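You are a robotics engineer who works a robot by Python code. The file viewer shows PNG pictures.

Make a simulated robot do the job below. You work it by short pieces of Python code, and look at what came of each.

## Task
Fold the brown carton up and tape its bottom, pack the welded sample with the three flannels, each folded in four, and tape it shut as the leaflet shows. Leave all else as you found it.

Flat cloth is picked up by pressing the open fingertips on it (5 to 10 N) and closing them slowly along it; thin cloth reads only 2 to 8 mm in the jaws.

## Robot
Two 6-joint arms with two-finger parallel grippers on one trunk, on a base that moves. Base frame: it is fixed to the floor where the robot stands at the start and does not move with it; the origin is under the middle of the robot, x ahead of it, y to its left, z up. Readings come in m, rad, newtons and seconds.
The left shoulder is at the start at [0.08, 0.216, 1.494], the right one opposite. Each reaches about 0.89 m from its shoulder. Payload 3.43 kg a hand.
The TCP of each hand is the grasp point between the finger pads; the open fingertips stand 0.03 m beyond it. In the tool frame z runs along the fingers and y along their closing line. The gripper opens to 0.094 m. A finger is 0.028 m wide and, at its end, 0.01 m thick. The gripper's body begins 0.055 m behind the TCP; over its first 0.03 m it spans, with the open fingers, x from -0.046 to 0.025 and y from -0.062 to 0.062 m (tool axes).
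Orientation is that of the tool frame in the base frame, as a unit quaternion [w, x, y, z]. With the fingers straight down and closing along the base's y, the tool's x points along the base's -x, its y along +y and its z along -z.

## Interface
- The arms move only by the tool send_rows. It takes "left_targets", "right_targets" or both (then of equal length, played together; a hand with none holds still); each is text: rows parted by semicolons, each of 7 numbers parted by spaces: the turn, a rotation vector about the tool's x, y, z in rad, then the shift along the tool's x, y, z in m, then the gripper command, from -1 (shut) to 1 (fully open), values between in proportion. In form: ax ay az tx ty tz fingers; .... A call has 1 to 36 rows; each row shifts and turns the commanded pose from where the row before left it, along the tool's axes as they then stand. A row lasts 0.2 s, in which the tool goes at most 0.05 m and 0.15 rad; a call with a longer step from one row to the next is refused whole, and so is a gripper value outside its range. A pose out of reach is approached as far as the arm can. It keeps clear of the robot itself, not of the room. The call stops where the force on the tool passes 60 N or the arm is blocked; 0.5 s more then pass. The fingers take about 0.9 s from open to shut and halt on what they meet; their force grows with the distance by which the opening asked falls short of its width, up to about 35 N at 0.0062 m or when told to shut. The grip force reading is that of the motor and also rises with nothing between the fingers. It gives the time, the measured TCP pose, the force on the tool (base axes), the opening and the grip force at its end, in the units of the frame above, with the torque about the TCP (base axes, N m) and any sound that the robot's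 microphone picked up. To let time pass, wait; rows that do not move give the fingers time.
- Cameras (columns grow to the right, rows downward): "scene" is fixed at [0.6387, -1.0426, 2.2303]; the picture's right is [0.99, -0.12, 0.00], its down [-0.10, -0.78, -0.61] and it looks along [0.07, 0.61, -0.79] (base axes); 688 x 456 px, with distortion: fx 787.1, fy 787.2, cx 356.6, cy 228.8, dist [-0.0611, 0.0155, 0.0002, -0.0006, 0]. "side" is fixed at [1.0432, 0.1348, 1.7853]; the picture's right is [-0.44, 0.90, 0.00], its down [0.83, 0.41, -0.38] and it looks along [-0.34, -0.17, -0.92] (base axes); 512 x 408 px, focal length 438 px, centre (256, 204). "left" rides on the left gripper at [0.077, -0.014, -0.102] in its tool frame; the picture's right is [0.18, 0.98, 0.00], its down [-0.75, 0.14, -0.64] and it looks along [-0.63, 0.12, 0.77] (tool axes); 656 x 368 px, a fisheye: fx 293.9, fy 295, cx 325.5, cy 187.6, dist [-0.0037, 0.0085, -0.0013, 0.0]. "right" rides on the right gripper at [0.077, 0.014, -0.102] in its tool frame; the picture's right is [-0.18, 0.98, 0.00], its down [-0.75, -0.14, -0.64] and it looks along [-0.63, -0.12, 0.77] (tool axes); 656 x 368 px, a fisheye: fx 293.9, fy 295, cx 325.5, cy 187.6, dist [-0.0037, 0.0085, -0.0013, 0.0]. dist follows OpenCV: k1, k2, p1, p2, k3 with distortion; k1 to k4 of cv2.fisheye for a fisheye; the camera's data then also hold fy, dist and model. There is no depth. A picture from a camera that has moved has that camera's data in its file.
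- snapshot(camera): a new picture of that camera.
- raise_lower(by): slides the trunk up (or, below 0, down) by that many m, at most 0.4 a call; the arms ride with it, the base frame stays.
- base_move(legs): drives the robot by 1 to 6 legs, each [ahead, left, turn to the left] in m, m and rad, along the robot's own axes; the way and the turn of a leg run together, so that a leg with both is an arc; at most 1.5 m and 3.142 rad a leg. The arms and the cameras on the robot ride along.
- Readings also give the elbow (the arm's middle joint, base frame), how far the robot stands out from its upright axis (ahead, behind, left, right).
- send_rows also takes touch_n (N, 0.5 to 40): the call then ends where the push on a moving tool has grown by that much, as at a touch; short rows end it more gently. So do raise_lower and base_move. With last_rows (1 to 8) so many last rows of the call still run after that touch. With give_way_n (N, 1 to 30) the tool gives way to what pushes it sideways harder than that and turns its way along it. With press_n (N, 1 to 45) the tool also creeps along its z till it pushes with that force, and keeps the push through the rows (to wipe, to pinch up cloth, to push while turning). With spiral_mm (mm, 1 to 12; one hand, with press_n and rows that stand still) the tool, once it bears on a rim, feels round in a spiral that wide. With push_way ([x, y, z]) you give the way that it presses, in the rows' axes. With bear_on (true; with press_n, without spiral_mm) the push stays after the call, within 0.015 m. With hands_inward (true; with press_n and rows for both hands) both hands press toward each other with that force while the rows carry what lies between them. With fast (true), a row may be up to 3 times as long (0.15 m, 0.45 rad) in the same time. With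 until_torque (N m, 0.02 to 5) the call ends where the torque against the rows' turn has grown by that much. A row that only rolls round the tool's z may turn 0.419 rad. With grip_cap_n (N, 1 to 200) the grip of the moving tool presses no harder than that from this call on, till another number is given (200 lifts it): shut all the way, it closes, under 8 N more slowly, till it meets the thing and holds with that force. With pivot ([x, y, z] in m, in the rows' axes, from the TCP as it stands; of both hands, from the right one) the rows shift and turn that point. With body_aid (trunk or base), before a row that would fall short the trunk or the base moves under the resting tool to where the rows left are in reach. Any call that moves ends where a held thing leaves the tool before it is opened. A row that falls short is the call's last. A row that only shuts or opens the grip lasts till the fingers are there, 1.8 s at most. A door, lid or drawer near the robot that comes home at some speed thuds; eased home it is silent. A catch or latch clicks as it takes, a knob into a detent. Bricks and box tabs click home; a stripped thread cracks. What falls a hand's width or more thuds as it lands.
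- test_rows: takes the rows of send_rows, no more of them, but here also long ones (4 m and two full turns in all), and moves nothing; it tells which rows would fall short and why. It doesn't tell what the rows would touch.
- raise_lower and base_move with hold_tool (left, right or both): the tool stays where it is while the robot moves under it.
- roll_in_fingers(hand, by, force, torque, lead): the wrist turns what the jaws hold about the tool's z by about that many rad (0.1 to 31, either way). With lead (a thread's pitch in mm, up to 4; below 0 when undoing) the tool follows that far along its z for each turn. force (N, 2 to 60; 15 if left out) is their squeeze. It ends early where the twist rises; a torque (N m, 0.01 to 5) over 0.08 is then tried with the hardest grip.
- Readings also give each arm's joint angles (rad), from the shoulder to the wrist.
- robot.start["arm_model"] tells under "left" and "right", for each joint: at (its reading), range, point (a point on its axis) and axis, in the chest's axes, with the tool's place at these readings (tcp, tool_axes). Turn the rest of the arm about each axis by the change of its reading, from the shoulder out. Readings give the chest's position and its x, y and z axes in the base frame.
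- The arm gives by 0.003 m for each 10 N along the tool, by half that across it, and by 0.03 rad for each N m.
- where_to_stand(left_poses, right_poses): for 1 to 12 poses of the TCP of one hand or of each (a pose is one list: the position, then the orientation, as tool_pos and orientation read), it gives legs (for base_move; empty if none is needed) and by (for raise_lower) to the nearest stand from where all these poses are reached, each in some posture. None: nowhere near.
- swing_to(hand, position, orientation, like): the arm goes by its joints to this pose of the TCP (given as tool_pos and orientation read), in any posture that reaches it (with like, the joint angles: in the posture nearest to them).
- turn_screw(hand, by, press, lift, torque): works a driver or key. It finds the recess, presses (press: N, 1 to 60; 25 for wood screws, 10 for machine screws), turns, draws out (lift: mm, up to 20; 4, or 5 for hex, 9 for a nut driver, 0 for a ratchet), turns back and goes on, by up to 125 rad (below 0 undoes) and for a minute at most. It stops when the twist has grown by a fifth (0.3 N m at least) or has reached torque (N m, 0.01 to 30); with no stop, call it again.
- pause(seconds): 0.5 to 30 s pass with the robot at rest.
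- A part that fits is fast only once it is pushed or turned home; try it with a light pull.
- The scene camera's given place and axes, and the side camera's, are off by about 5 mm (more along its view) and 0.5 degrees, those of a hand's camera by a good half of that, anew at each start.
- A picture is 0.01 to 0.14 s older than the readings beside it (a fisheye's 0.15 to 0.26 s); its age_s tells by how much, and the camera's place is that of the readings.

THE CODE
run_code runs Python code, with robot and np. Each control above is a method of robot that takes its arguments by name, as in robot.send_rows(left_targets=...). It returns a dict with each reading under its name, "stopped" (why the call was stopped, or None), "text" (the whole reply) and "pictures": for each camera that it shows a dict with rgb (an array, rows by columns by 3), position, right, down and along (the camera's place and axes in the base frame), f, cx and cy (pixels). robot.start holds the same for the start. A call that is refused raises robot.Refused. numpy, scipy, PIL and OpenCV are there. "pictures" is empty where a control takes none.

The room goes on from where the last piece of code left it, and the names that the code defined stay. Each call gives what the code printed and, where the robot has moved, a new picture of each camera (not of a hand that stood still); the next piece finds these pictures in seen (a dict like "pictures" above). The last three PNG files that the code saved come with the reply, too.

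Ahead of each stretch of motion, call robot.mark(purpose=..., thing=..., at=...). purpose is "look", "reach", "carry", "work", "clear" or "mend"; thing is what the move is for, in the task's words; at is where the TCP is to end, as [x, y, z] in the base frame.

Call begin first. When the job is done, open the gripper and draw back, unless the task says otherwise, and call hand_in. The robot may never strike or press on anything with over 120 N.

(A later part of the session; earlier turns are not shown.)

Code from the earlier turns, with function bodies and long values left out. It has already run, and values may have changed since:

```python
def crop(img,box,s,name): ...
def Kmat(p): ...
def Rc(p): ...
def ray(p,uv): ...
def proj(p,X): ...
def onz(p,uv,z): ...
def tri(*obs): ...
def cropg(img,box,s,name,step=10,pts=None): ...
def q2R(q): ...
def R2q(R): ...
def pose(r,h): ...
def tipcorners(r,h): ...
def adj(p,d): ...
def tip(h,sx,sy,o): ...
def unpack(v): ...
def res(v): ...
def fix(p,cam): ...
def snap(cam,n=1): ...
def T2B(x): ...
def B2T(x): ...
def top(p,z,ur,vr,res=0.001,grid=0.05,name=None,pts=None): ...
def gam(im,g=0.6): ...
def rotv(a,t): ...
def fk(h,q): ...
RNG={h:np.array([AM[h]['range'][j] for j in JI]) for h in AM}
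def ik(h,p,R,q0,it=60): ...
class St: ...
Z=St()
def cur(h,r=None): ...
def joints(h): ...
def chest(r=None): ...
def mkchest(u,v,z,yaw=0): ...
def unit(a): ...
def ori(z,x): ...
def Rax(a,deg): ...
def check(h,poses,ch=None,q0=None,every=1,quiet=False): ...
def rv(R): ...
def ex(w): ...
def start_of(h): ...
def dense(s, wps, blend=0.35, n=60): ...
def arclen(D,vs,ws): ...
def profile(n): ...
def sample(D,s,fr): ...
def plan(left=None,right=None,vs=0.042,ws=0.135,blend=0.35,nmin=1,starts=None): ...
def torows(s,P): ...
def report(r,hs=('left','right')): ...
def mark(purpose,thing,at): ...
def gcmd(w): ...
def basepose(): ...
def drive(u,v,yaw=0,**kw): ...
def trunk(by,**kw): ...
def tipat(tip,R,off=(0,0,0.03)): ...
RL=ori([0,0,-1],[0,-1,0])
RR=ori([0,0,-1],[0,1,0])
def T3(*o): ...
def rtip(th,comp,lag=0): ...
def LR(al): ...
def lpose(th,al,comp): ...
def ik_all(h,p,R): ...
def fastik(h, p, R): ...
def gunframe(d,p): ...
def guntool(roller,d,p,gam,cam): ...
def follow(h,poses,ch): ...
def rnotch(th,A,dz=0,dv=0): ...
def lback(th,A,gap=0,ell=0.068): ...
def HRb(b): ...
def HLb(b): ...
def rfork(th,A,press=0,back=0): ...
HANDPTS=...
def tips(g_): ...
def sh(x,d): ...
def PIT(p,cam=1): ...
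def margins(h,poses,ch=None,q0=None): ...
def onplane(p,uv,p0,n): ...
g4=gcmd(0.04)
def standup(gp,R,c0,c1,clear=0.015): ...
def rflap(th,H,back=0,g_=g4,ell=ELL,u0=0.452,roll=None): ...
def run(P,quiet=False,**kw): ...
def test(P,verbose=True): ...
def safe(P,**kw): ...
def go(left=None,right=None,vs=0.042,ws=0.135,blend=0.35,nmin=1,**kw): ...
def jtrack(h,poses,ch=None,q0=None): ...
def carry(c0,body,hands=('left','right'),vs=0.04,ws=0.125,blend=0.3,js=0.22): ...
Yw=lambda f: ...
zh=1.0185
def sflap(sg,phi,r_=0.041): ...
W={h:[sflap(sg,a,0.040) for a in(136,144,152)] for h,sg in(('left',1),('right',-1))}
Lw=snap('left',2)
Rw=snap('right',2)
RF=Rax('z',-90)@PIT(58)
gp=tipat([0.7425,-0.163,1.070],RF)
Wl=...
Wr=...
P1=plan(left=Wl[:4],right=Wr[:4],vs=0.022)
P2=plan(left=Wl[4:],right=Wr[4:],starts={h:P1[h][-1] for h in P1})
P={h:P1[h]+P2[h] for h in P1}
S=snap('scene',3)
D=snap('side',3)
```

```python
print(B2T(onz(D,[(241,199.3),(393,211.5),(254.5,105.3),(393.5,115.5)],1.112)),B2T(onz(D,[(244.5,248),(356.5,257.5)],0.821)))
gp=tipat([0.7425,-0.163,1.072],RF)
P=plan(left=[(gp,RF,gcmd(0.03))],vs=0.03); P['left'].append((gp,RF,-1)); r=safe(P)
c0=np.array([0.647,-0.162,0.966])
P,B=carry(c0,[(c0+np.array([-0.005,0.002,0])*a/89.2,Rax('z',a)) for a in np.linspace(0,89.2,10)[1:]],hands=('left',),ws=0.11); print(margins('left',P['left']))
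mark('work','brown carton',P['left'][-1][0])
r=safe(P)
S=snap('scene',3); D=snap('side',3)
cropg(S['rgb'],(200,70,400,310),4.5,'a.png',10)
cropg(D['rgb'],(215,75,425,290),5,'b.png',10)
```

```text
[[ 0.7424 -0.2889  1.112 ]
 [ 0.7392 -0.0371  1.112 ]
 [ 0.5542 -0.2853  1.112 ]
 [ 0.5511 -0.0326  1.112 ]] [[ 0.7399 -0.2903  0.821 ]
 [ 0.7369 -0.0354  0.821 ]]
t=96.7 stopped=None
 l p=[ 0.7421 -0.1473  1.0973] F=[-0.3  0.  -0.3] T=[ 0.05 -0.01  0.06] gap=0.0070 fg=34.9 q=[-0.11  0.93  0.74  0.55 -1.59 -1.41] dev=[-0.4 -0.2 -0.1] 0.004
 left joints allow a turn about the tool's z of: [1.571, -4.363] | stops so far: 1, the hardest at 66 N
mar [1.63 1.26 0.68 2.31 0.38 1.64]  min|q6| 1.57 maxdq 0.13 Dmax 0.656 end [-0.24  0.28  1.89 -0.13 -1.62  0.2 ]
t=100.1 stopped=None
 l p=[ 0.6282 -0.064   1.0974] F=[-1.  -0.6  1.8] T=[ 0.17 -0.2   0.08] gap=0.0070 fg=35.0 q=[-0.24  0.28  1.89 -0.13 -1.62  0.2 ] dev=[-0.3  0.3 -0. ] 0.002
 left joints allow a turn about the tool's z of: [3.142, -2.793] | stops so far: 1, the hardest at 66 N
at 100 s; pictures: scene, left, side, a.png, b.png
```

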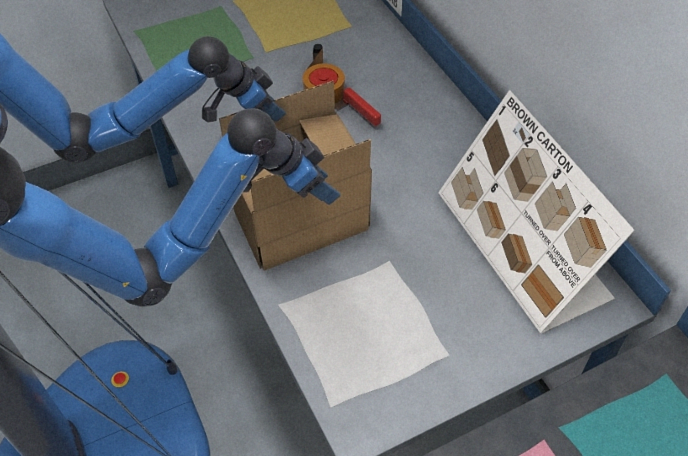

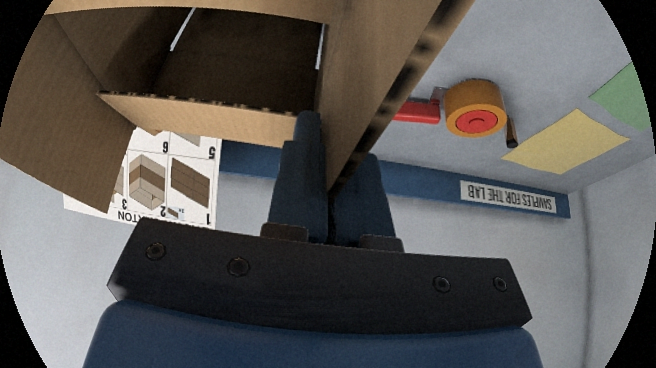

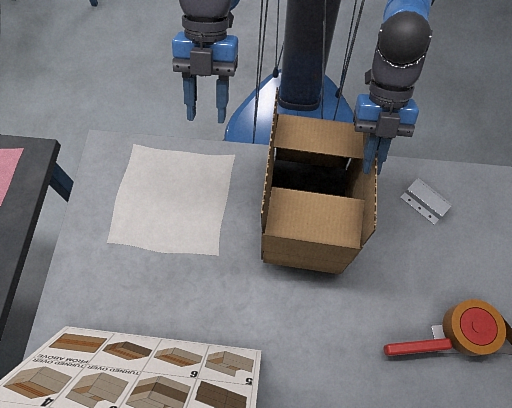

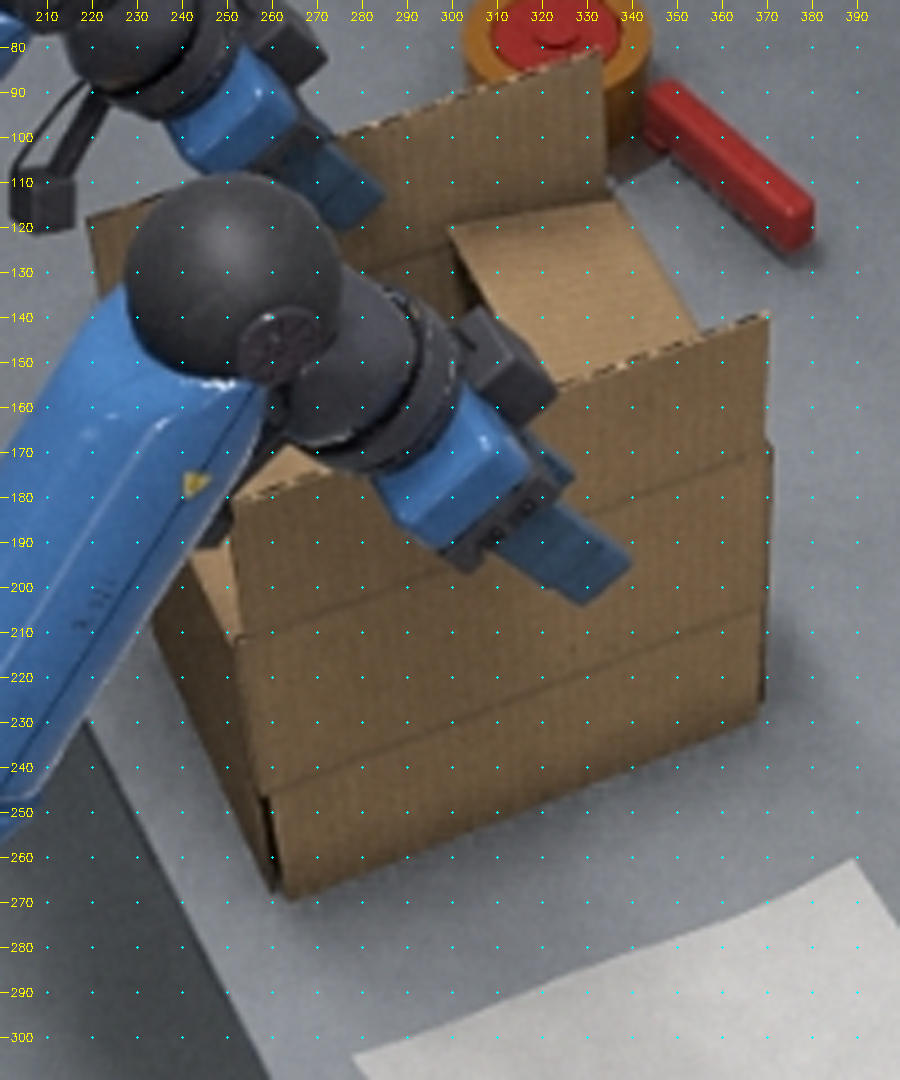

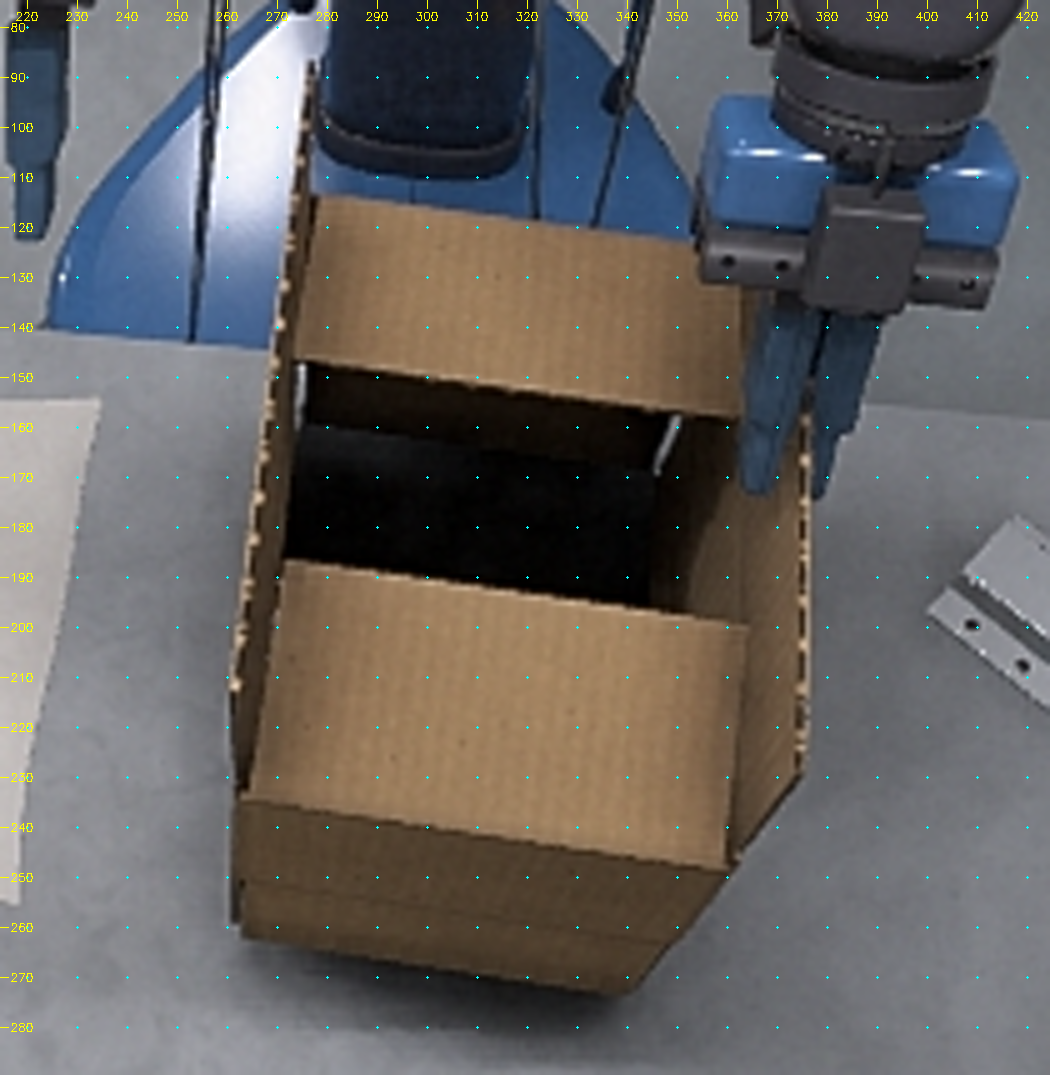

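```python
for a,b in(((370.5,139),(261.5,212)),((333,80.5),(375,229)),((251,180),(277,87)),((371,170),(262,233)),((336,113.5),(361.5,248.5)),((299.5,120.5),(364,200))): print(T3((S,a),(D,b)))
print('top of short walls',B2T(onz(D,[(263,233.5),(360,248.5),(277.5,113.7),(350,122.5)],1.019)))
print('near-left flap corner',B2T(onz(S,(218.5,118),1.112)),'bottom',B2T(onz(S,[(263.5,270),(368.5,228)],0.82)),B2T(onz(D,[(263,262),(339,274)],0.822)))
```

```text
(array([ 0.7622, -0.2532,  1.1121]), [0.0006, 0.0006])
(array([ 0.7728, -0.0668,  1.1119]), [0.0, 0.0])
(array([ 0.5117, -0.2475,  1.115 ]), [0.0001, 0.0001])
(array([ 0.7663, -0.2508,  1.0166]), [0.0007, 0.0007])
(array([ 0.7771, -0.0673,  1.015 ]), [0.0004, 0.0004])
(array([ 0.6892, -0.068 ,  1.0343]), [0.0009, 0.0009])
top of short walls [[ 0.7673 -0.2483  1.019 ]
 [ 0.7783 -0.0706  1.019 ]
 [ 0.5051 -0.2428  1.019 ]
 [ 0.5115 -0.0934  1.019 ]]
near-left flap corner [ 0.5181 -0.0609  1.112 ] bottom [[ 0.5079 -0.2469  0.82  ]
 [ 0.7647 -0.2497  0.82  ]] [[ 0.7686 -0.2452  0.822 ]
 [ 0.7791 -0.074   0.822 ]]
at 100 s; pictures: none, as the robot has not moved
```

```python
def tippts(w): return np.array([[x,s*(w/2+o),z] for x in(-.014,.014) for s in(-1,1) for o,z in((0.001,0.03),(0.006,0.0295),(0.010,0.025))])
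def onflap(R,hinge,e,n,r_,w=0.0,gap=0.0):
    X=tippts(w)@R.T; i=np.argmin(X@n); ax=np.cross(e,n)
    p=hinge+r_*e+(0.0035+gap)*n-X[i]
    return p-ax*((p+0.03*R[:,2]-hinge)@ax)
CC=np.array([0.641,-0.157]); zl=1.0215
def lflap(sg,phi,r_=0.06,gap=0):
    t=np.radians(phi); R=Rax('u',-sg*np.interp(phi,[0,90],[42,33]))@PIT(62)
    e=np.array([0,-sg*np.sin(t),np.cos(t)]); n=np.array([0,sg*np.cos(t),np.sin(t)])
    return (onflap(R,np.array([CC[0],CC[1]+sg*0.0895,zl]),e,n,r_,0,gap),R,-1)
pl,Rl=Z.cmd['left']
mark('reach','long flaps of the brown carton',lflap(-1,0)[0])
r=run({'left':[(pl,Rl,gcmd(0.028))]},quiet=True)
a=lflap(1,0,gap=0.004); b=lflap(-1,0,gap=0.006)
P=plan(left=[(pl+[0,0.002,0.058],Rl,gcmd(0.028)),(a[0]+[0,0.025,0.05],a[1],-0.9),a],right=[(b[0]+[0,-0.03,0.03],b[1],-1),b],blend=0.3,vs=0.03)
for h in P: print(margins(h,P[h]))
print([( (p+tippts((g_+1)*0.047)@R.T)[:,1].min().round(3),(p+tippts(0)@R.T)[:,2].min().round(3)) for p,R,g_ in P['left']])
r=safe(P)
```

```text
mar [1.63 1.38 0.58 2.16 0.22 2.71]  min|q6| 1.51 maxdq 0.15 Dmax 0.477 end [ 0.12  0.23  1.82  0.69 -1.51  0.24]
mar [1.78 1.4  0.46 2.18 0.12 2.71]  min|q6| 1.47 maxdq 0.10 Dmax 0.483 end [ 0.02  0.25  1.8   0.66 -1.47  0.28]
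[(np.float64(-0.088), np.float64(1.075)), (np.float64(-0.088), np.float64(1.096)), (np.float64(-0.084), np.float64(1.122)), (np.float64(-0.076), np.float64(1.12)), (np.float64(-0.067), np.float64(1.119)), (np.float64(-0.059), np.float64(1.118)), (np.float64(-0.05), np.float64(1.118)), (np.float64(-0.04), np.float64(1.118)), (np.float64(-0.047), np.float64(1.096)), (np.float64(-0.056), np.float64(1.077)), (np.float64(-0.06), np.float64(1.068))]
t=103.8 stopped=None
 l p=[ 0.6269 -0.0334  1.096 ] F=[-1.4 -0.2  1.6] T=[ 0.05 -0.12  0.21] gap=0.0000 fg=26.4 q=[ 0.12  0.23  1.82  0.7  -1.51  0.24] dev=[-0.   0.  -0.1] 0.003
 r p=[ 0.6273 -0.2824  1.0958] F=[-0.6 -1.1  0.6] T=[ 0.36  0.14 -0.04] gap=0.0000 fg=26.9 q=[ 0.02  0.25  1.8   0.66 -1.47  0.28] dev=[ 0.4  0.2 -0.3] 0.005
 left joints allow a turn about the tool's z of: [3.142, -2.618] | right joints allow a turn about the tool's z of: [2.618, -3.142] | stops so far: 1, the hardest at 66 N
at 104 s; pictures: scene, right, left, side
```

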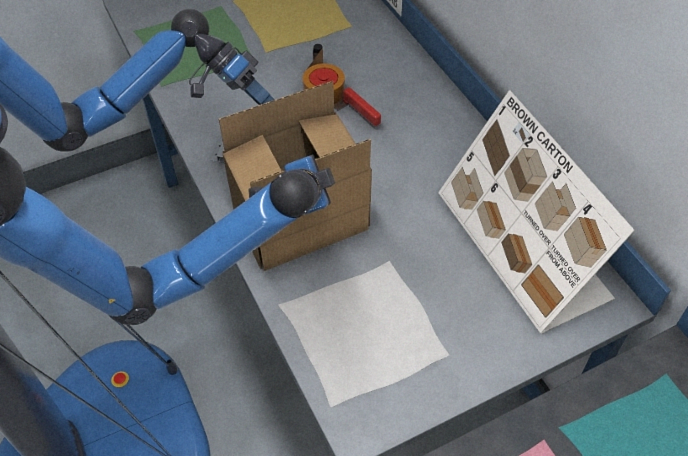

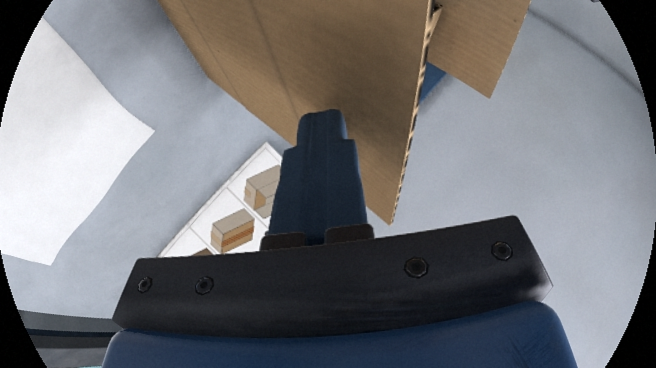

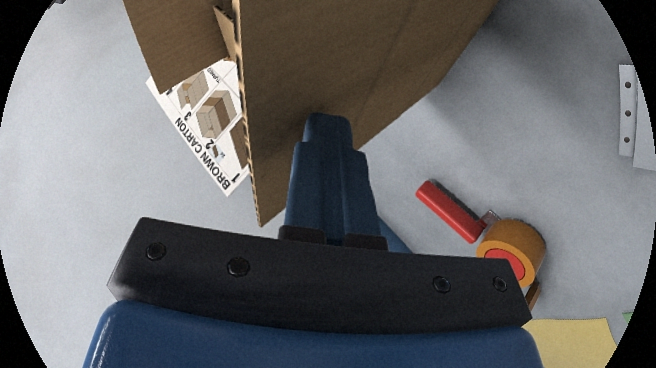

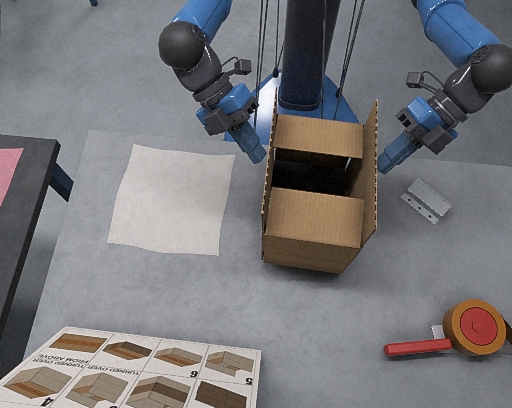

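```python
mark('work','long flaps of the brown carton',lflap(-1,90)[0])
P=plan(left=[lflap(1,a) for a in range(0,86,5)],right=[lflap(-1,a) for a in range(0,86,5)],vs=0.008)
r=safe(P,touch_n=14)
```

```text
t=105.7 stopped=stopped in row 5 (left hand): the force on the tool changed by as much as was asked; the commanded pose now lies on the row's line, as far along as the tool got
 l p=[ 0.6267 -0.0482  1.1019] F=[-0.7  5.2 -0.7] T=[0.09 0.05 0.14] gap=0.0000 fg=27.1 q=[ 0.07  0.23  1.85  0.63 -1.51  0.28]
 r p=[ 0.6275 -0.2669  1.1022] F=[-1.1 -3.4  1.1] T=[-0.16  0.04 -0.18] gap=0.0000 fg=26.9 q=[-0.03  0.25  1.82  0.6  -1.47  0.33]
 left joints allow a turn about the tool's z of: [3.142, -2.618] | right joints allow a turn about the tool's z of: [2.618, -3.316] | stops so far: 1, the hardest at 66 N | stopped in row 5 (left hand): the force on the tool changed by as much as was asked; the commanded pose now lies on the row's line, as far along as the tool got
at 106 s; pictures: scene, right, left, side
```

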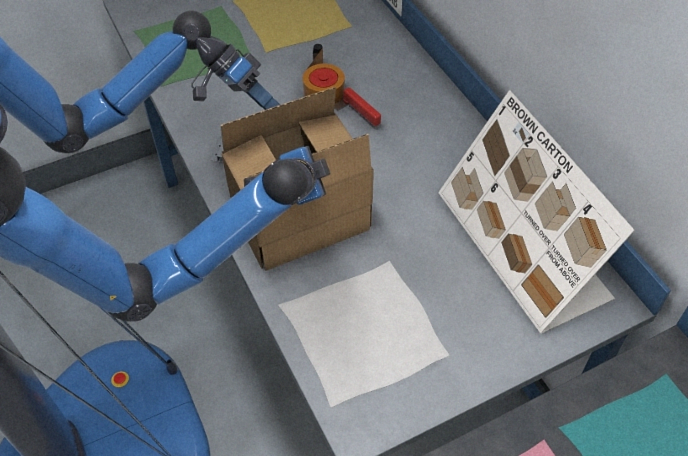

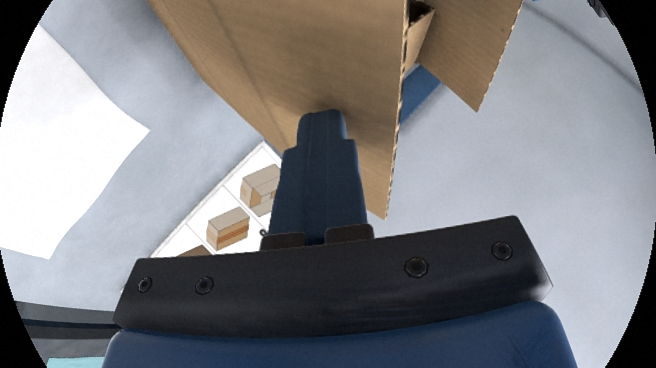

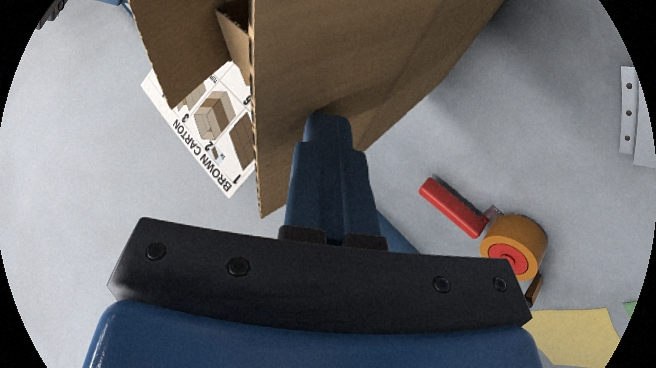

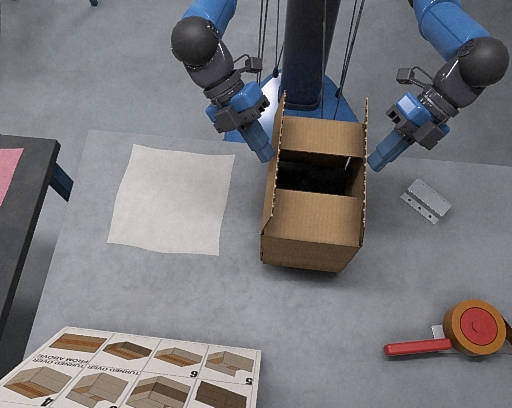

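```python
S=snap('scene',4); D=snap('side',4)
cropg(S['rgb'],(200,70,400,290),5,'a.png',10)
cropg(D['rgb'],(235,75,405,290),5.5,'b.png',10)
```

```text
at 106 s; pictures: a.png, b.png
```

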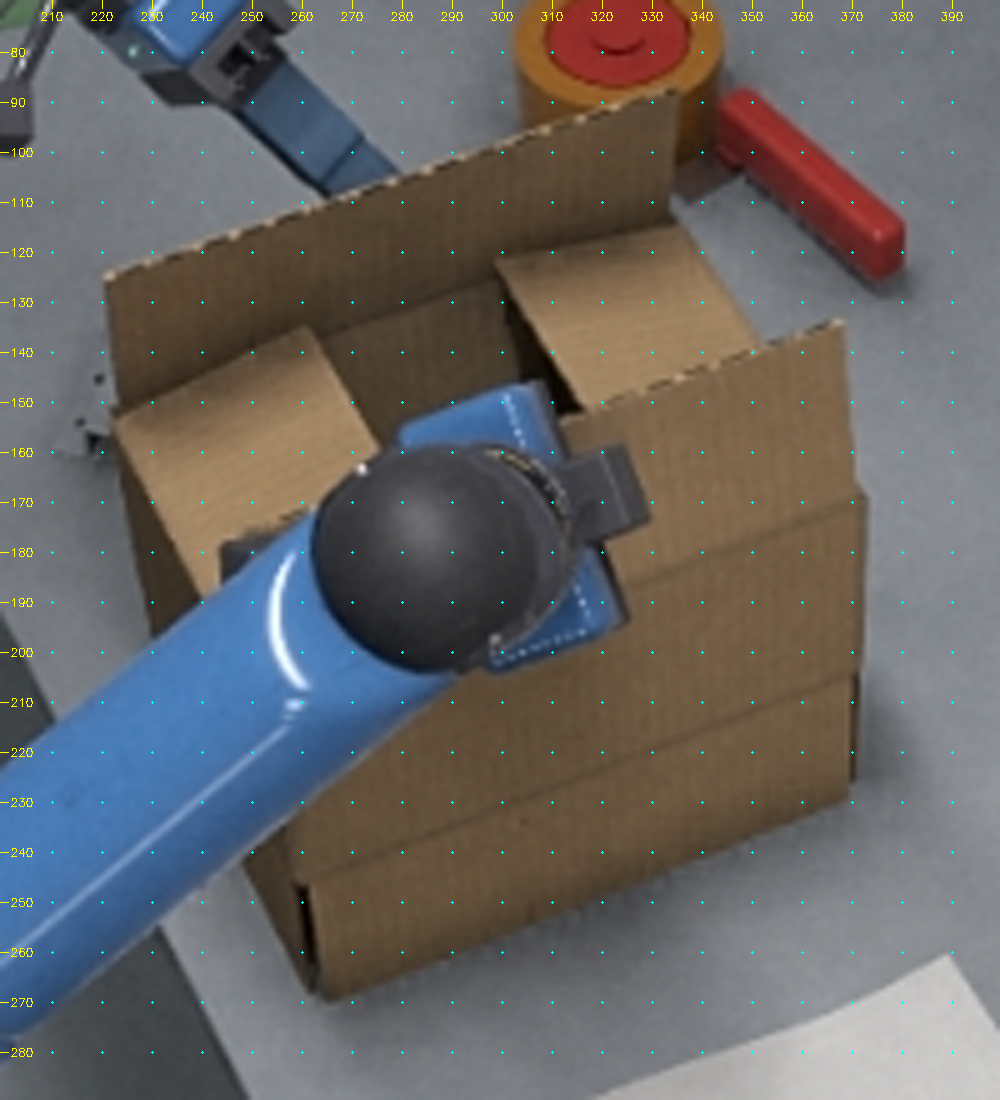

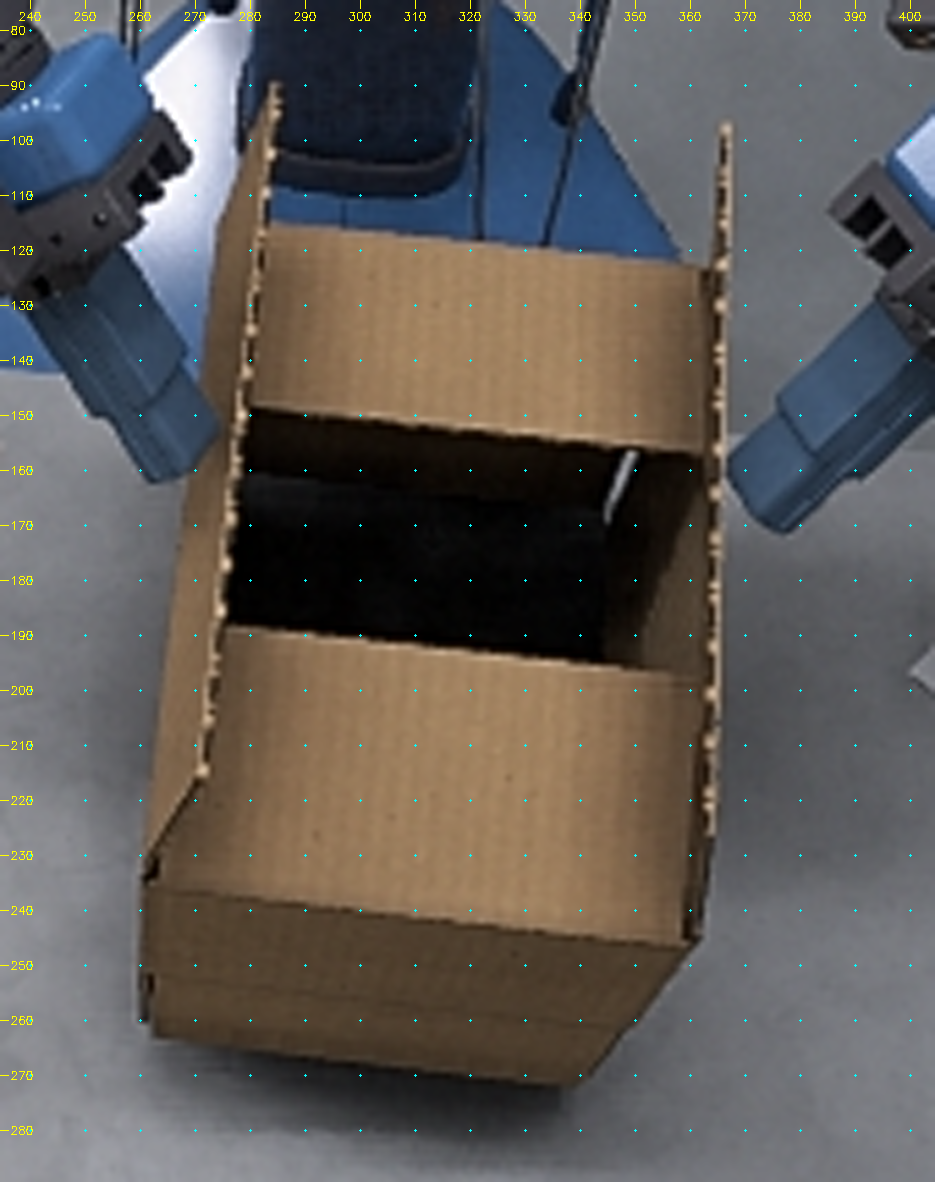

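```python
print(B2T(onz(D,[(262,235.5),(360,246.5),(281,114.5),(360,122.3)],1.019)))
CC=np.array([0.641,-0.157]); UU=np.array([1.,0,0]); VV=np.array([0,1.,0])
RNL=Rax('u',-15)@RL; RFR=Rax('v',-10)@Rax('u',15)@RR
def sfl2(h,phi,r_=0.05,gap=0,zh_=None):
    t=np.radians(phi); sg=-1 if h=='left' else 1   # near / far
    e=np.array([-sg*np.sin(t),0,np.cos(t)]); n=np.array([sg*np.cos(t),0,np.sin(t)]); R=RNL if h=='left' else RFR
    return (onflap(R,np.array([CC[0]+sg*0.13,CC[1]+sg*0.016,zh_ or zh]),e,n,r_,0,gap),R,-1)
for bu,zc in((0.03,1.461),(0.07,1.461),(0.10,1.461),(0.10,1.49)):
    ch=mkchest(bu,-0.169,zc,-0.015); print(bu,zc)
    for h in('left','right'):
        a=sfl2(h,80); print('  ',margins(h,[(a[0]+[0,0,0.085],a[1]),a,sfl2(h,120),sfl2(h,164)],ch,[0,0.3,1.5,0.2,-1.8,1.6]))
```

```text
[[ 0.7714 -0.2498  1.019 ]
 [ 0.7746 -0.0706  1.019 ]
 [ 0.5063 -0.2355  1.019 ]
 [ 0.509  -0.073   1.019 ]]
0.03 1.461
   mar [ 1.53  1.45  0.77  2.56 -0.18  0.9 ]  min|q6| 1.81 maxdq 0.22 Dmax 0.531 end [-0.34  0.3   1.61  0.25 -1.81  2.  ]
   mar [1.54 1.18 0.35 2.64 0.3  1.1 ]  min|q6| 1.14 maxdq 0.48 Dmax 0.681 end [-0.31  0.98  0.39  0.22 -1.14  1.78]
0.07 1.461
   mar [ 1.49  1.35  0.62  2.55 -0.23  0.85]  min|q6| 1.84 maxdq 0.23 Dmax 0.497 end [-0.37  0.2   1.75  0.25 -1.84  2.04]
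   mar [1.52 1.41 0.85 2.66 0.19 1.05]  min|q6| 1.37 maxdq 0.26 Dmax 0.647 end [-0.33  0.73  0.88  0.2  -1.37  1.85]
0.1 1.461
   mar [ 1.47  1.28  0.52  2.54 -0.27  0.81]  min|q6| 1.86 maxdq 0.24 Dmax 0.473 end [-0.4   0.13  1.85  0.25 -1.86  2.07]
   mar [1.5  1.48 1.05 2.66 0.12 1.02]  min|q6| 1.45 maxdq 0.21 Dmax 0.621 end [-0.35  0.62  1.09  0.19 -1.45  1.88]
0.1 1.49
   mar [ 1.47  1.26  0.55  2.56 -0.19  0.84]  min|q6| 1.77 maxdq 0.24 Dmax 0.488 end [-0.4   0.11  1.78  0.24 -1.77  2.05]
   mar [1.5  1.52 0.95 2.67 0.19 1.04]  min|q6| 1.36 maxdq 0.24 Dmax 0.634 end [-0.35  0.62  0.99  0.19 -1.36  1.87]
at 106 s; pictures: none, as the robot has not moved
```

```python
from PIL import Image
ps=snap('scene',3); pd=snap('side',3)
Image.fromarray(ps['rgb'].astype(np.uint8)).resize((1376,912),Image.LANCZOS).save('a.png')
Image.fromarray(pd['rgb'].astype(np.uint8)).resize((1280,1020),Image.LANCZOS).save('b.png')
print(cur('left'),cur('right'))
```

```text
(array([ 0.6267, -0.0482,  1.1019]), array([[-0.8787, -0.0021,  0.4773],
       [-0.3089,  0.7648, -0.5653],
       [-0.3639, -0.6442, -0.6727]])) (array([ 0.6275, -0.2669,  1.1022]), array([[-0.8779,  0.0061,  0.4789],
       [ 0.3123,  0.7653,  0.5628],
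       [-0.3631,  0.6437, -0.6737]]))
at 106 s; pictures: a.png, b.png
```

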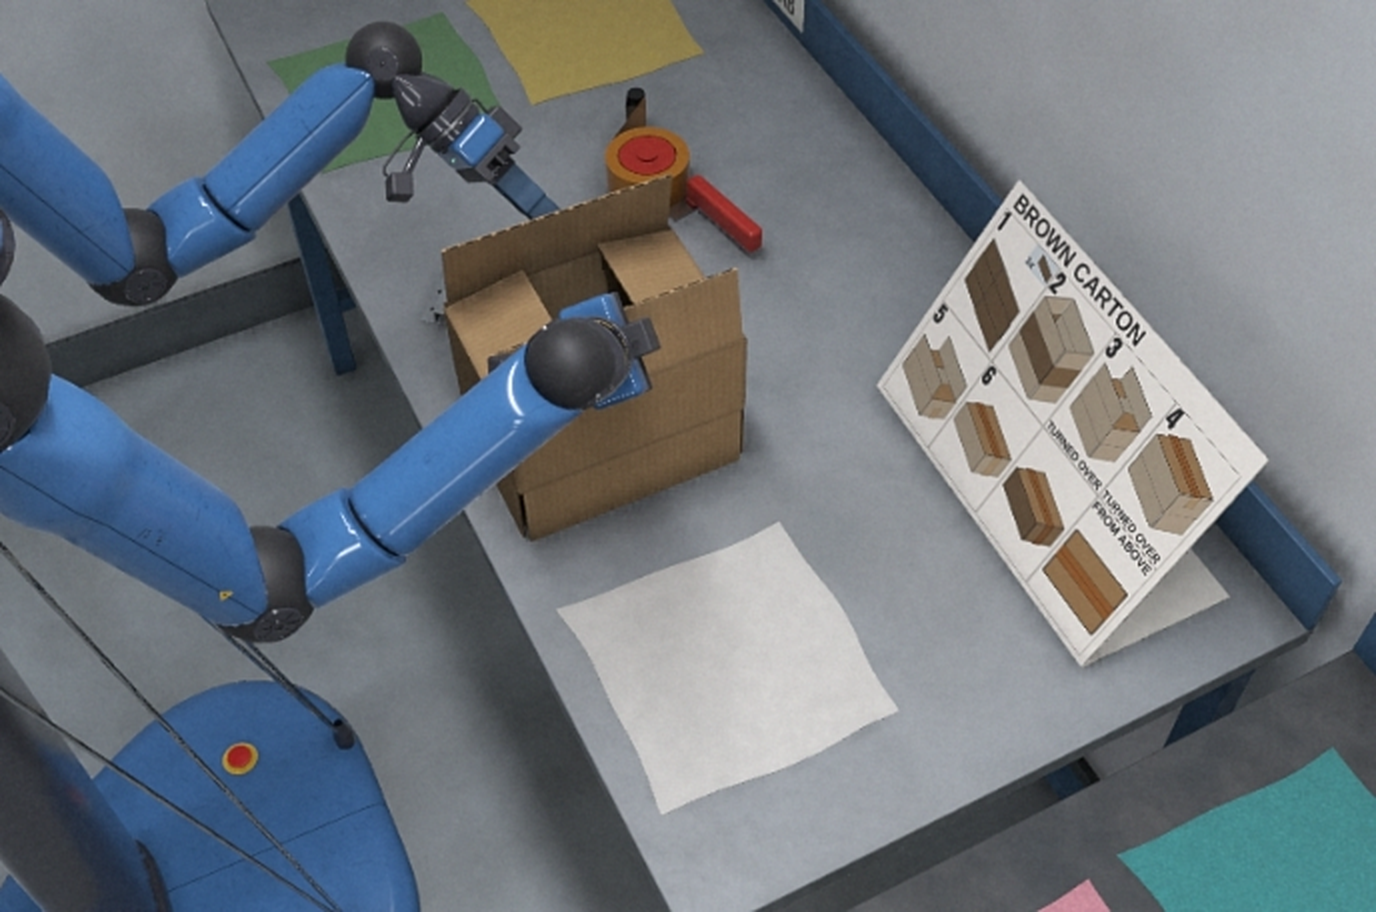

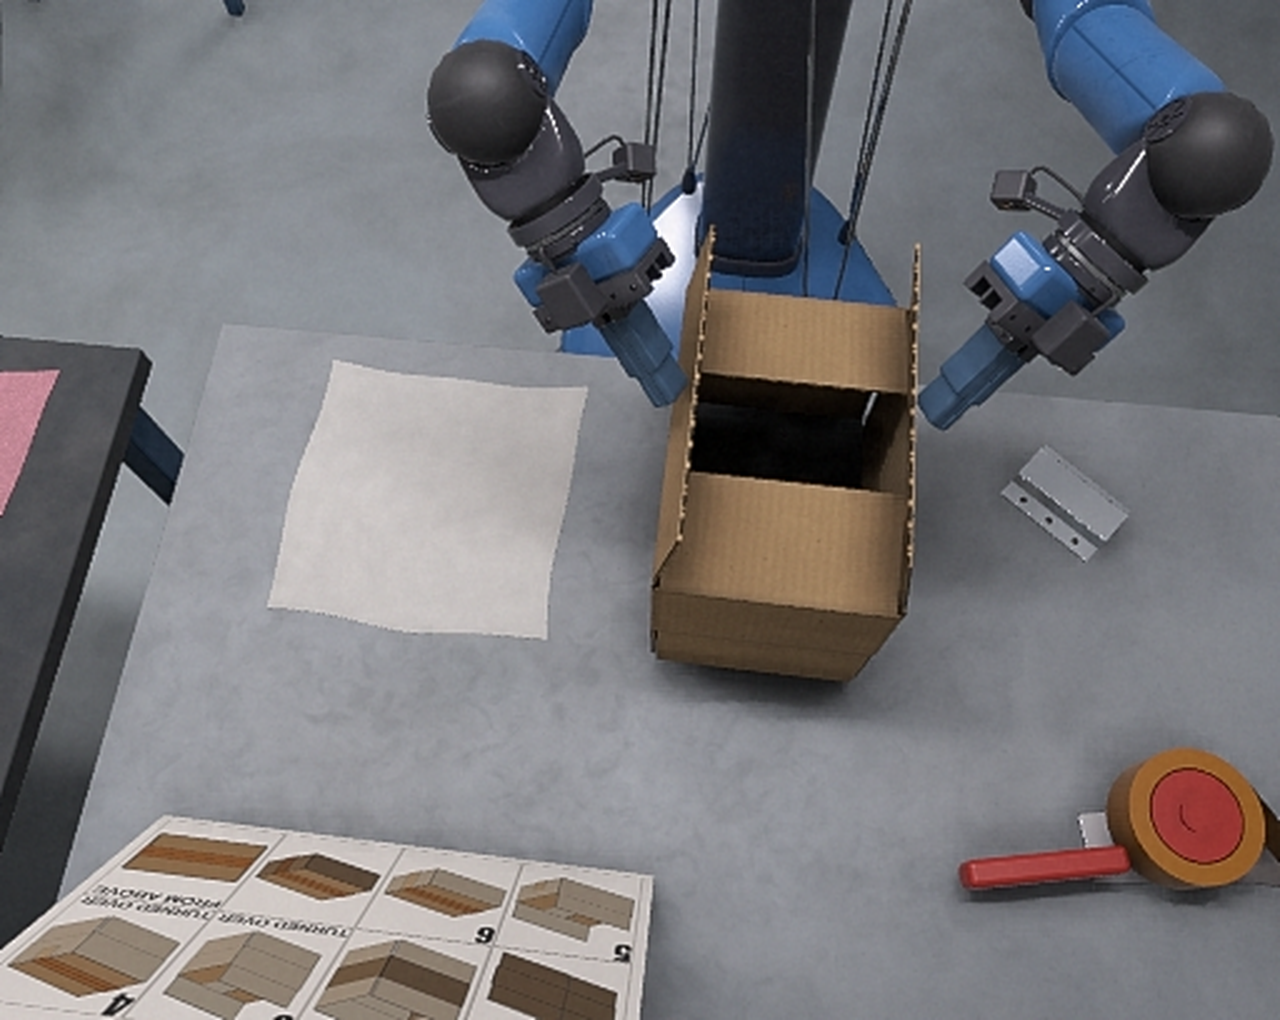

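```python
print(RNL.round(3)); print(RFR.round(3))
for h in('left','right'):
    for phi in (80,100,120,140,164):
        print(h,phi,sfl2(h,phi)[0].round(3))
print(chest(),basepose(),Z.g)
print(RNG['left'],HANDPTS.shape)
```

```text
[[ 0.    -1.     0.   ]
 [-0.966  0.    -0.259]
 [ 0.259  0.    -0.966]]
[[-0.045  0.985  0.168]
 [ 0.966  0.     0.259]
 [ 0.255  0.174 -0.951]]
left 80 [ 0.554 -0.165  1.063]
left 100 [ 0.567 -0.165  1.045]
left 120 [ 0.562 -0.165  1.029]
left 140 [ 0.556 -0.165  1.01 ]
left 164 [ 0.538 -0.165  0.999]
right 80 [ 0.723 -0.149  1.063]
right 100 [ 0.716 -0.149  1.046]
right 120 [ 0.714 -0.149  1.027]
right 140 [ 0.725 -0.149  1.013]
right 164 [ 0.739 -0.149  0.997]
(array([ 0.0312, -0.1696,  1.4612]), array([[ 0.9999,  0.0182,  0.0001],
       [-0.0182,  0.9999, -0.    ],
       [-0.0001,  0.0001,  1.    ]])) (array([ 0.0316, -0.1685]), np.float64(-0.015488070372917884)) {'left': np.float64(-1.0), 'right': np.float64(-1.0)}
[[-1.8675  1.8675]
 [-1.1519  2.1642]
 [ 0.0349  2.5656]
 [-2.8623  2.8623]
 [-2.0071  2.0071]
 [-3.002   3.002 ]] (11, 3)
at 106 s; pictures: none, as the robot has not moved
```

```python
def sfl3(h,phi,r_=0.05,gap=0,lean=0,zh_=None):
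    t=np.radians(phi); sg=-1 if h=='left' else 1
    e=np.array([-sg*np.sin(t),0,np.cos(t)]); n=np.array([sg*np.cos(t),0,np.sin(t)]); R=Rax('v',-lean)@(RNL if h=='left' else RFR)
    hinge=np.array([CC[0]+sg*0.13,CC[1]+sg*0.010-sg*0.0045,zh_ or zh])
    return (onflap(R,hinge,e,n,r_,0,gap),R,-1)
def mid(a,b,t): return a@ex(rv(a.T@b)*t)
W={}
for h,sg in(('left',1),('right',-1)):
    p,R=cur(h); ln=22 if h=='left' else 12
    a=sfl3(h,80,0.055,0.008,ln*0.5); hov=sfl3(h,80,0.055,0,ln); 
    W[h]=[(p+[0,sg*0.012,0.062],mid(R,hov[1],0.35),-1),(np.array([hov[0][0]+(0.012 if h=='left' else -0.012),CC[1]+sg*0.03,1.168]),hov[1],-1),a,sfl3(h,100,0.055,0,ln*0.3),sfl3(h,120,0.055),sfl3(h,140,0.055)]
P=plan(W['left'],W['right'])
P2=plan([sfl3('left',152,0.055),sfl3('left',164,0.055)],[sfl3('right',152,0.055),sfl3('right',164,0.055)],starts={h:P[h][-1] for h in P})
for h in P:
    print(h,len(P[h]),margins(h,P[h]+P2[h]))
    for x in P[h]+P2[h]: print(x[0].round(3),'tip',(x[0]+0.03*x[1][:,2]).round(3),'cam',(x[0]+x[1]@[0.098,0,-0.1]).round(3),'wr',(x[0]-0.205*x[1][:,2]).round(3))
test(P)
```

```text
left 16 mar [1.54 1.39 0.49 2.25 0.05 1.03]  min|q6| 1.53 maxdq 0.17 Dmax 0.534 end [-0.31  0.28  1.62  0.25 -1.81  1.97]
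[ 0.627 -0.047  1.108] tip [ 0.641 -0.064  1.088] cam [ 0.493 -0.026  1.143] wr [0.528 0.066 1.247]
[ 0.627 -0.045  1.121] tip [ 0.641 -0.06   1.1  ] cam [ 0.493 -0.033  1.163] wr [0.526 0.063 1.264]
[ 0.627 -0.041  1.139] tip [ 0.642 -0.056  1.117] cam [ 0.496 -0.043  1.189] wr [0.525 0.059 1.285]
[ 0.626 -0.04   1.154] tip [ 0.64  -0.054  1.132] cam [ 0.5   -0.055  1.214] wr [0.523 0.053 1.305]
[ 0.621 -0.046  1.163] tip [ 0.636 -0.058  1.14 ] cam [ 0.502 -0.072  1.231] wr [0.52  0.04  1.319]
[ 0.613 -0.058  1.165] tip [ 0.628 -0.069  1.141] cam [ 0.503 -0.095  1.243] wr [0.514 0.021 1.326]
[ 0.605 -0.072  1.166] tip [ 0.619 -0.082  1.141] cam [ 0.504 -0.118  1.252] wr [0.509 0.001 1.331]
[ 0.596 -0.086  1.166] tip [ 0.609 -0.095  1.141] cam [ 0.508 -0.14   1.26 ] wr [ 0.504 -0.019  1.337]
[ 0.587 -0.099  1.167] tip [ 0.6   -0.108  1.141] cam [ 0.512 -0.16   1.268] wr [ 0.501 -0.038  1.342]
[ 0.579 -0.113  1.167] tip [ 0.591 -0.122  1.141] cam [ 0.518 -0.179  1.275] wr [ 0.498 -0.056  1.347]
[ 0.57  -0.129  1.155] tip [ 0.58  -0.137  1.128] cam [ 0.525 -0.198  1.268] wr [ 0.499 -0.076  1.34 ]
[ 0.564 -0.142  1.116] tip [ 0.572 -0.15   1.088] cam [ 0.53  -0.211  1.233] wr [ 0.509 -0.089  1.306]
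[ 0.559 -0.153  1.077] tip [ 0.565 -0.161  1.048] cam [ 0.534 -0.222  1.196] wr [ 0.519 -0.1    1.271]
[ 0.568 -0.155  1.04 ] tip [ 0.57  -0.162  1.011] cam [ 0.557 -0.224  1.162] wr [ 0.551 -0.102  1.238]
[ 0.564 -0.155  1.02 ] tip [ 0.564 -0.162  0.991] cam [ 0.564 -0.224  1.142] wr [ 0.564 -0.102  1.218]
[ 0.559 -0.155  1.006] tip [ 0.559 -0.162  0.977] cam [ 0.559 -0.224  1.128] wr [ 0.559 -0.102  1.204]
[ 0.54  -0.155  0.994] tip [ 0.54  -0.162  0.965] cam [ 0.54  -0.224  1.116] wr [ 0.54  -0.102  1.192]
right 16 mar [1.55 1.22 0.42 2.28 0.28 1.14]  min|q6| 1.16 maxdq 0.32 Dmax 0.679 end [-0.3   0.94  0.45  0.22 -1.16  1.77]
[ 0.628 -0.268  1.108] tip [ 0.642 -0.252  1.088] cam [ 0.494 -0.289  1.143] wr [ 0.528 -0.381  1.248]
[ 0.628 -0.271  1.121] tip [ 0.642 -0.255  1.1  ] cam [ 0.494 -0.282  1.162] wr [ 0.527 -0.378  1.263]
[ 0.628 -0.274  1.138] tip [ 0.642 -0.259  1.117] cam [ 0.497 -0.272  1.188] wr [ 0.526 -0.374  1.285]
[ 0.629 -0.275  1.153] tip [ 0.644 -0.262  1.131] cam [ 0.503 -0.261  1.212] wr [ 0.527 -0.369  1.304]
[ 0.634 -0.27   1.162] tip [ 0.649 -0.258  1.14 ] cam [ 0.514 -0.245  1.23 ] wr [ 0.532 -0.357  1.318]
[ 0.643 -0.259  1.165] tip [ 0.658 -0.247  1.142] cam [ 0.531 -0.223  1.242] wr [ 0.544 -0.339  1.326]
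[ 0.654 -0.245  1.166] tip [ 0.668 -0.235  1.141] cam [ 0.552 -0.2    1.25 ] wr [ 0.557 -0.319  1.331]
[ 0.664 -0.232  1.166] tip [ 0.678 -0.222  1.141] cam [ 0.574 -0.178  1.259] wr [ 0.572 -0.299  1.336]
[ 0.675 -0.218  1.167] tip [ 0.688 -0.209  1.141] cam [ 0.597 -0.158  1.266] wr [ 0.587 -0.28   1.341]
[ 0.685 -0.204  1.167] tip [ 0.697 -0.196  1.141] cam [ 0.621 -0.14   1.273] wr [ 0.603 -0.262  1.346]
[ 0.697 -0.189  1.162] tip [ 0.708 -0.182  1.135] cam [ 0.647 -0.121  1.274] wr [ 0.622 -0.244  1.345]
[ 0.706 -0.175  1.127] tip [ 0.716 -0.167  1.099] cam [ 0.666 -0.106  1.242] wr [ 0.64  -0.228  1.313]
[ 0.713 -0.164  1.089] tip [ 0.721 -0.156  1.061] cam [ 0.677 -0.095  1.205] wr [ 0.655 -0.217  1.278]
[ 0.711 -0.159  1.05 ] tip [ 0.718 -0.152  1.022] cam [ 0.681 -0.09   1.168] wr [ 0.663 -0.212  1.242]
[ 0.713 -0.159  1.021] tip [ 0.718 -0.152  0.992] cam [ 0.692 -0.09   1.141] wr [ 0.679 -0.212  1.216]
[ 0.721 -0.159  1.009] tip [ 0.727 -0.152  0.981] cam [ 0.7   -0.09   1.129] wr [ 0.687 -0.212  1.204]
[ 0.738 -0.159  0.992] tip [ 0.743 -0.152  0.964] cam [ 0.717 -0.09   1.112] wr [ 0.703 -0.212  1.187]
TEST: right hand would fall short: row 13 (row 13: the arm would meet the other arm; short by 0.028 m and 0.035 rad; another posture of the arm reaches the last pose; with body_aid the robot looks for a place from which the rows are in reach)
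at 106 s; pictures: scene, side
```

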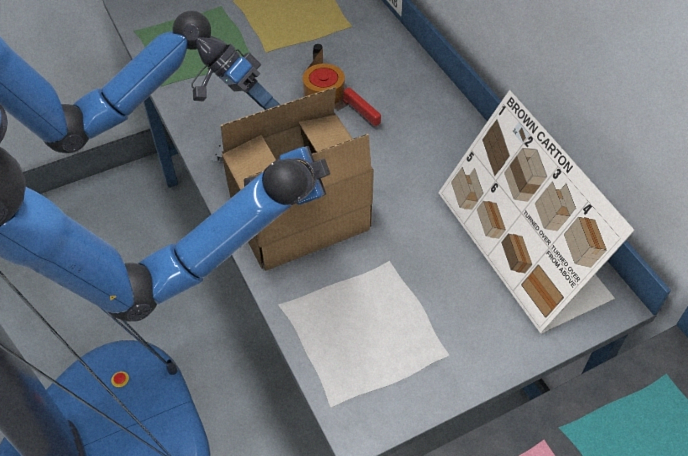

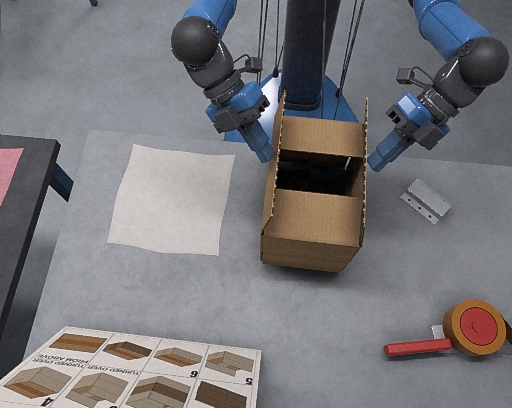

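```python
def sfl4(h,phi,R,r_=0.05,gap=0,dv=0):
    t=np.radians(phi); sg=-1 if h=='left' else 1
    e=np.array([-sg*np.sin(t),0,np.cos(t)]); n=np.array([sg*np.cos(t),0,np.sin(t)])
    hinge=np.array([CC[0]+sg*0.13,CC[1]-sg*0.0045+dv,zh])
    return (onflap(R,hinge,e,n,r_,0,gap),R,-1)
def mk(RLf,RRf,lnl,lnr,rr,dvl,dvr):
    W={};W2={}
    for h,sg,Rf,ln,dv in(('left',1,RLf,lnl,dvl),('right',-1,RRf,lnr,dvr)):
        p,R=cur(h); f=lambda phi,k,r_,gap=0: sfl4(h,phi,Rax('v',-ln*k)@Rf,r_,gap,dv)
        hov=f(80,1,rr[0])
        W[h]=[(p+[0,sg*0.012,0.062],mid(R,hov[1],0.35),-1),(np.array([hov[0][0],CC[1]+sg*0.03,1.168]),hov[1],-1),f(80,0.7,rr[0],0.008),f(100,0.5,rr[0]),f(120,0.25,rr[1]),f(140,0,rr[2])]
        W2[h]=[f(152,0,rr[3]),f(164,0,rr[3])]
    P=plan(W['left'],W['right']); P2=plan(W2['left'],W2['right'],vs=0.01,starts={h:P[h][-1] for h in P})
    return P,P2
for name,RLf,RRf,lnl,lnr,rr,dvl,dvr in [
  ('a',RNL,RFR,25,0,(0.045,0.048,0.052,0.055),0,0),
  ('b',Rax('u',-15)@PIT(88),RFR,25,3,(0.045,0.048,0.052,0.055),0,0),
  ('c',Rax('u',-12)@PIT(88),RFR,25,6,(0.045,0.048,0.052,0.055),0.005,-0.005),
  ]:
    P,P2=mk(RLf,RRf,lnl,lnr,rr,dvl,dvr)
    print(name,len(P['left']),len(P2['left']))
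    for h in P: print(margins(h,P[h]+P2[h]))
    test({h:P[h]+P2[h] for h in P})
```

```text
a 17 4
mar [1.54 1.38 0.4  2.24 0.07 1.05]  min|q6| 1.52 maxdq 0.16 Dmax 0.528 end [-0.29  0.27  1.63  0.26 -1.82  1.96]
mar [1.57 1.25 0.47 2.29 0.19 1.15]  min|q6| 1.19 maxdq 0.15 Dmax 0.677 end [-0.29  0.92  0.51  0.22 -1.19  1.76]
TEST: every row is in reach
b 16 4
mar [1.54 1.37 0.43 2.25 0.12 2.61]  min|q6| 1.54 maxdq 0.10 Dmax 0.523 end [-0.3   0.27  1.65  0.24 -1.8   0.39]
mar [1.57 1.25 0.47 2.29 0.22 1.15]  min|q6| 1.19 maxdq 0.16 Dmax 0.677 end [-0.29  0.92  0.51  0.22 -1.19  1.76]
TEST: every row is in reach
c 16 4
mar [1.52 1.38 0.43 2.25 0.1  2.61]  min|q6| 1.54 maxdq 0.10 Dmax 0.524 end [-0.31  0.27  1.65  0.19 -1.82  0.39]
mar [1.58 1.26 0.5  2.29 0.25 1.16]  min|q6| 1.21 maxdq 0.16 Dmax 0.676 end [-0.28  0.9   0.53  0.22 -1.21  1.75]
TEST: every row is in reach
at 106 s; pictures: scene, side
```

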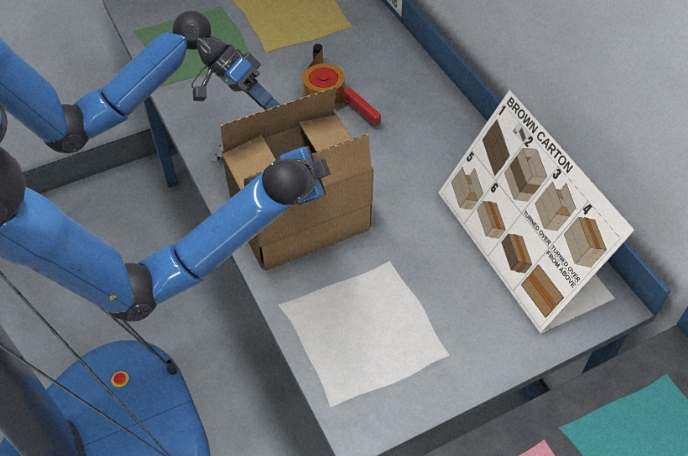

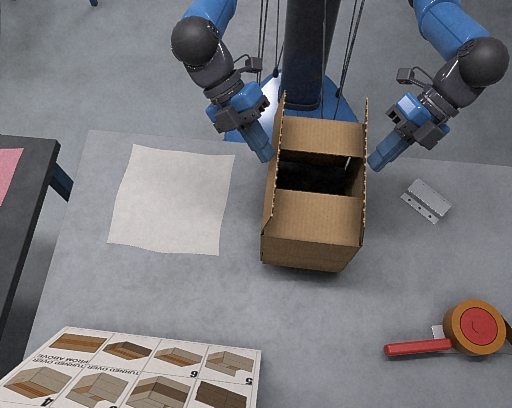

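```python
P,P2=mk(RNL,RFR,25,0,(0.045,0.048,0.052,0.055),-0.005,0.005)
mark('mend','short flaps of the carton',P2['right'][-1][0])
r=safe(P)
if not r['bad']:
    r=run(P2,touch_n=7)
    pd=snap('side',2); cropg(pd['rgb'],(200,60,440,300),4,'a.png',20)
```

```text
t=108.9 stopped=stopped in row 14 (left hand): the force on the tool passed its limit at 78 N (the readings are from after the stop); the commanded pose is now the measured one
 l p=[ 0.5528 -0.1419  1.1439] F=[2.6 0.4 5.9] T=[ 0.08 -0.17  0.18] gap=0.0010 fg=0.1 q=[-0.33  0.28  2.09  0.14 -1.9   1.94]
 r p=[ 0.7241 -0.1812  1.1458] F=[0.2 1.2 0. ] T=[ 0.1   0.11 -0.08] gap=0.0000 fg=26.9 q=[-0.27  0.85  1.13  0.22 -1.74  1.84]
 left joints allow a turn about the tool's z of: [4.887, -1.047] | right joints allow a turn about the tool's z of: [1.047, -4.712] | stops so far: 2, the hardest at 78 N | stopped in row 14 (left hand): the force on the tool passed its limit at 78 N (the readings are from after the stop); the commanded pose is now the measured one
at 109 s; hardest force stop 78 N; pictures: scene, right, left, side
```

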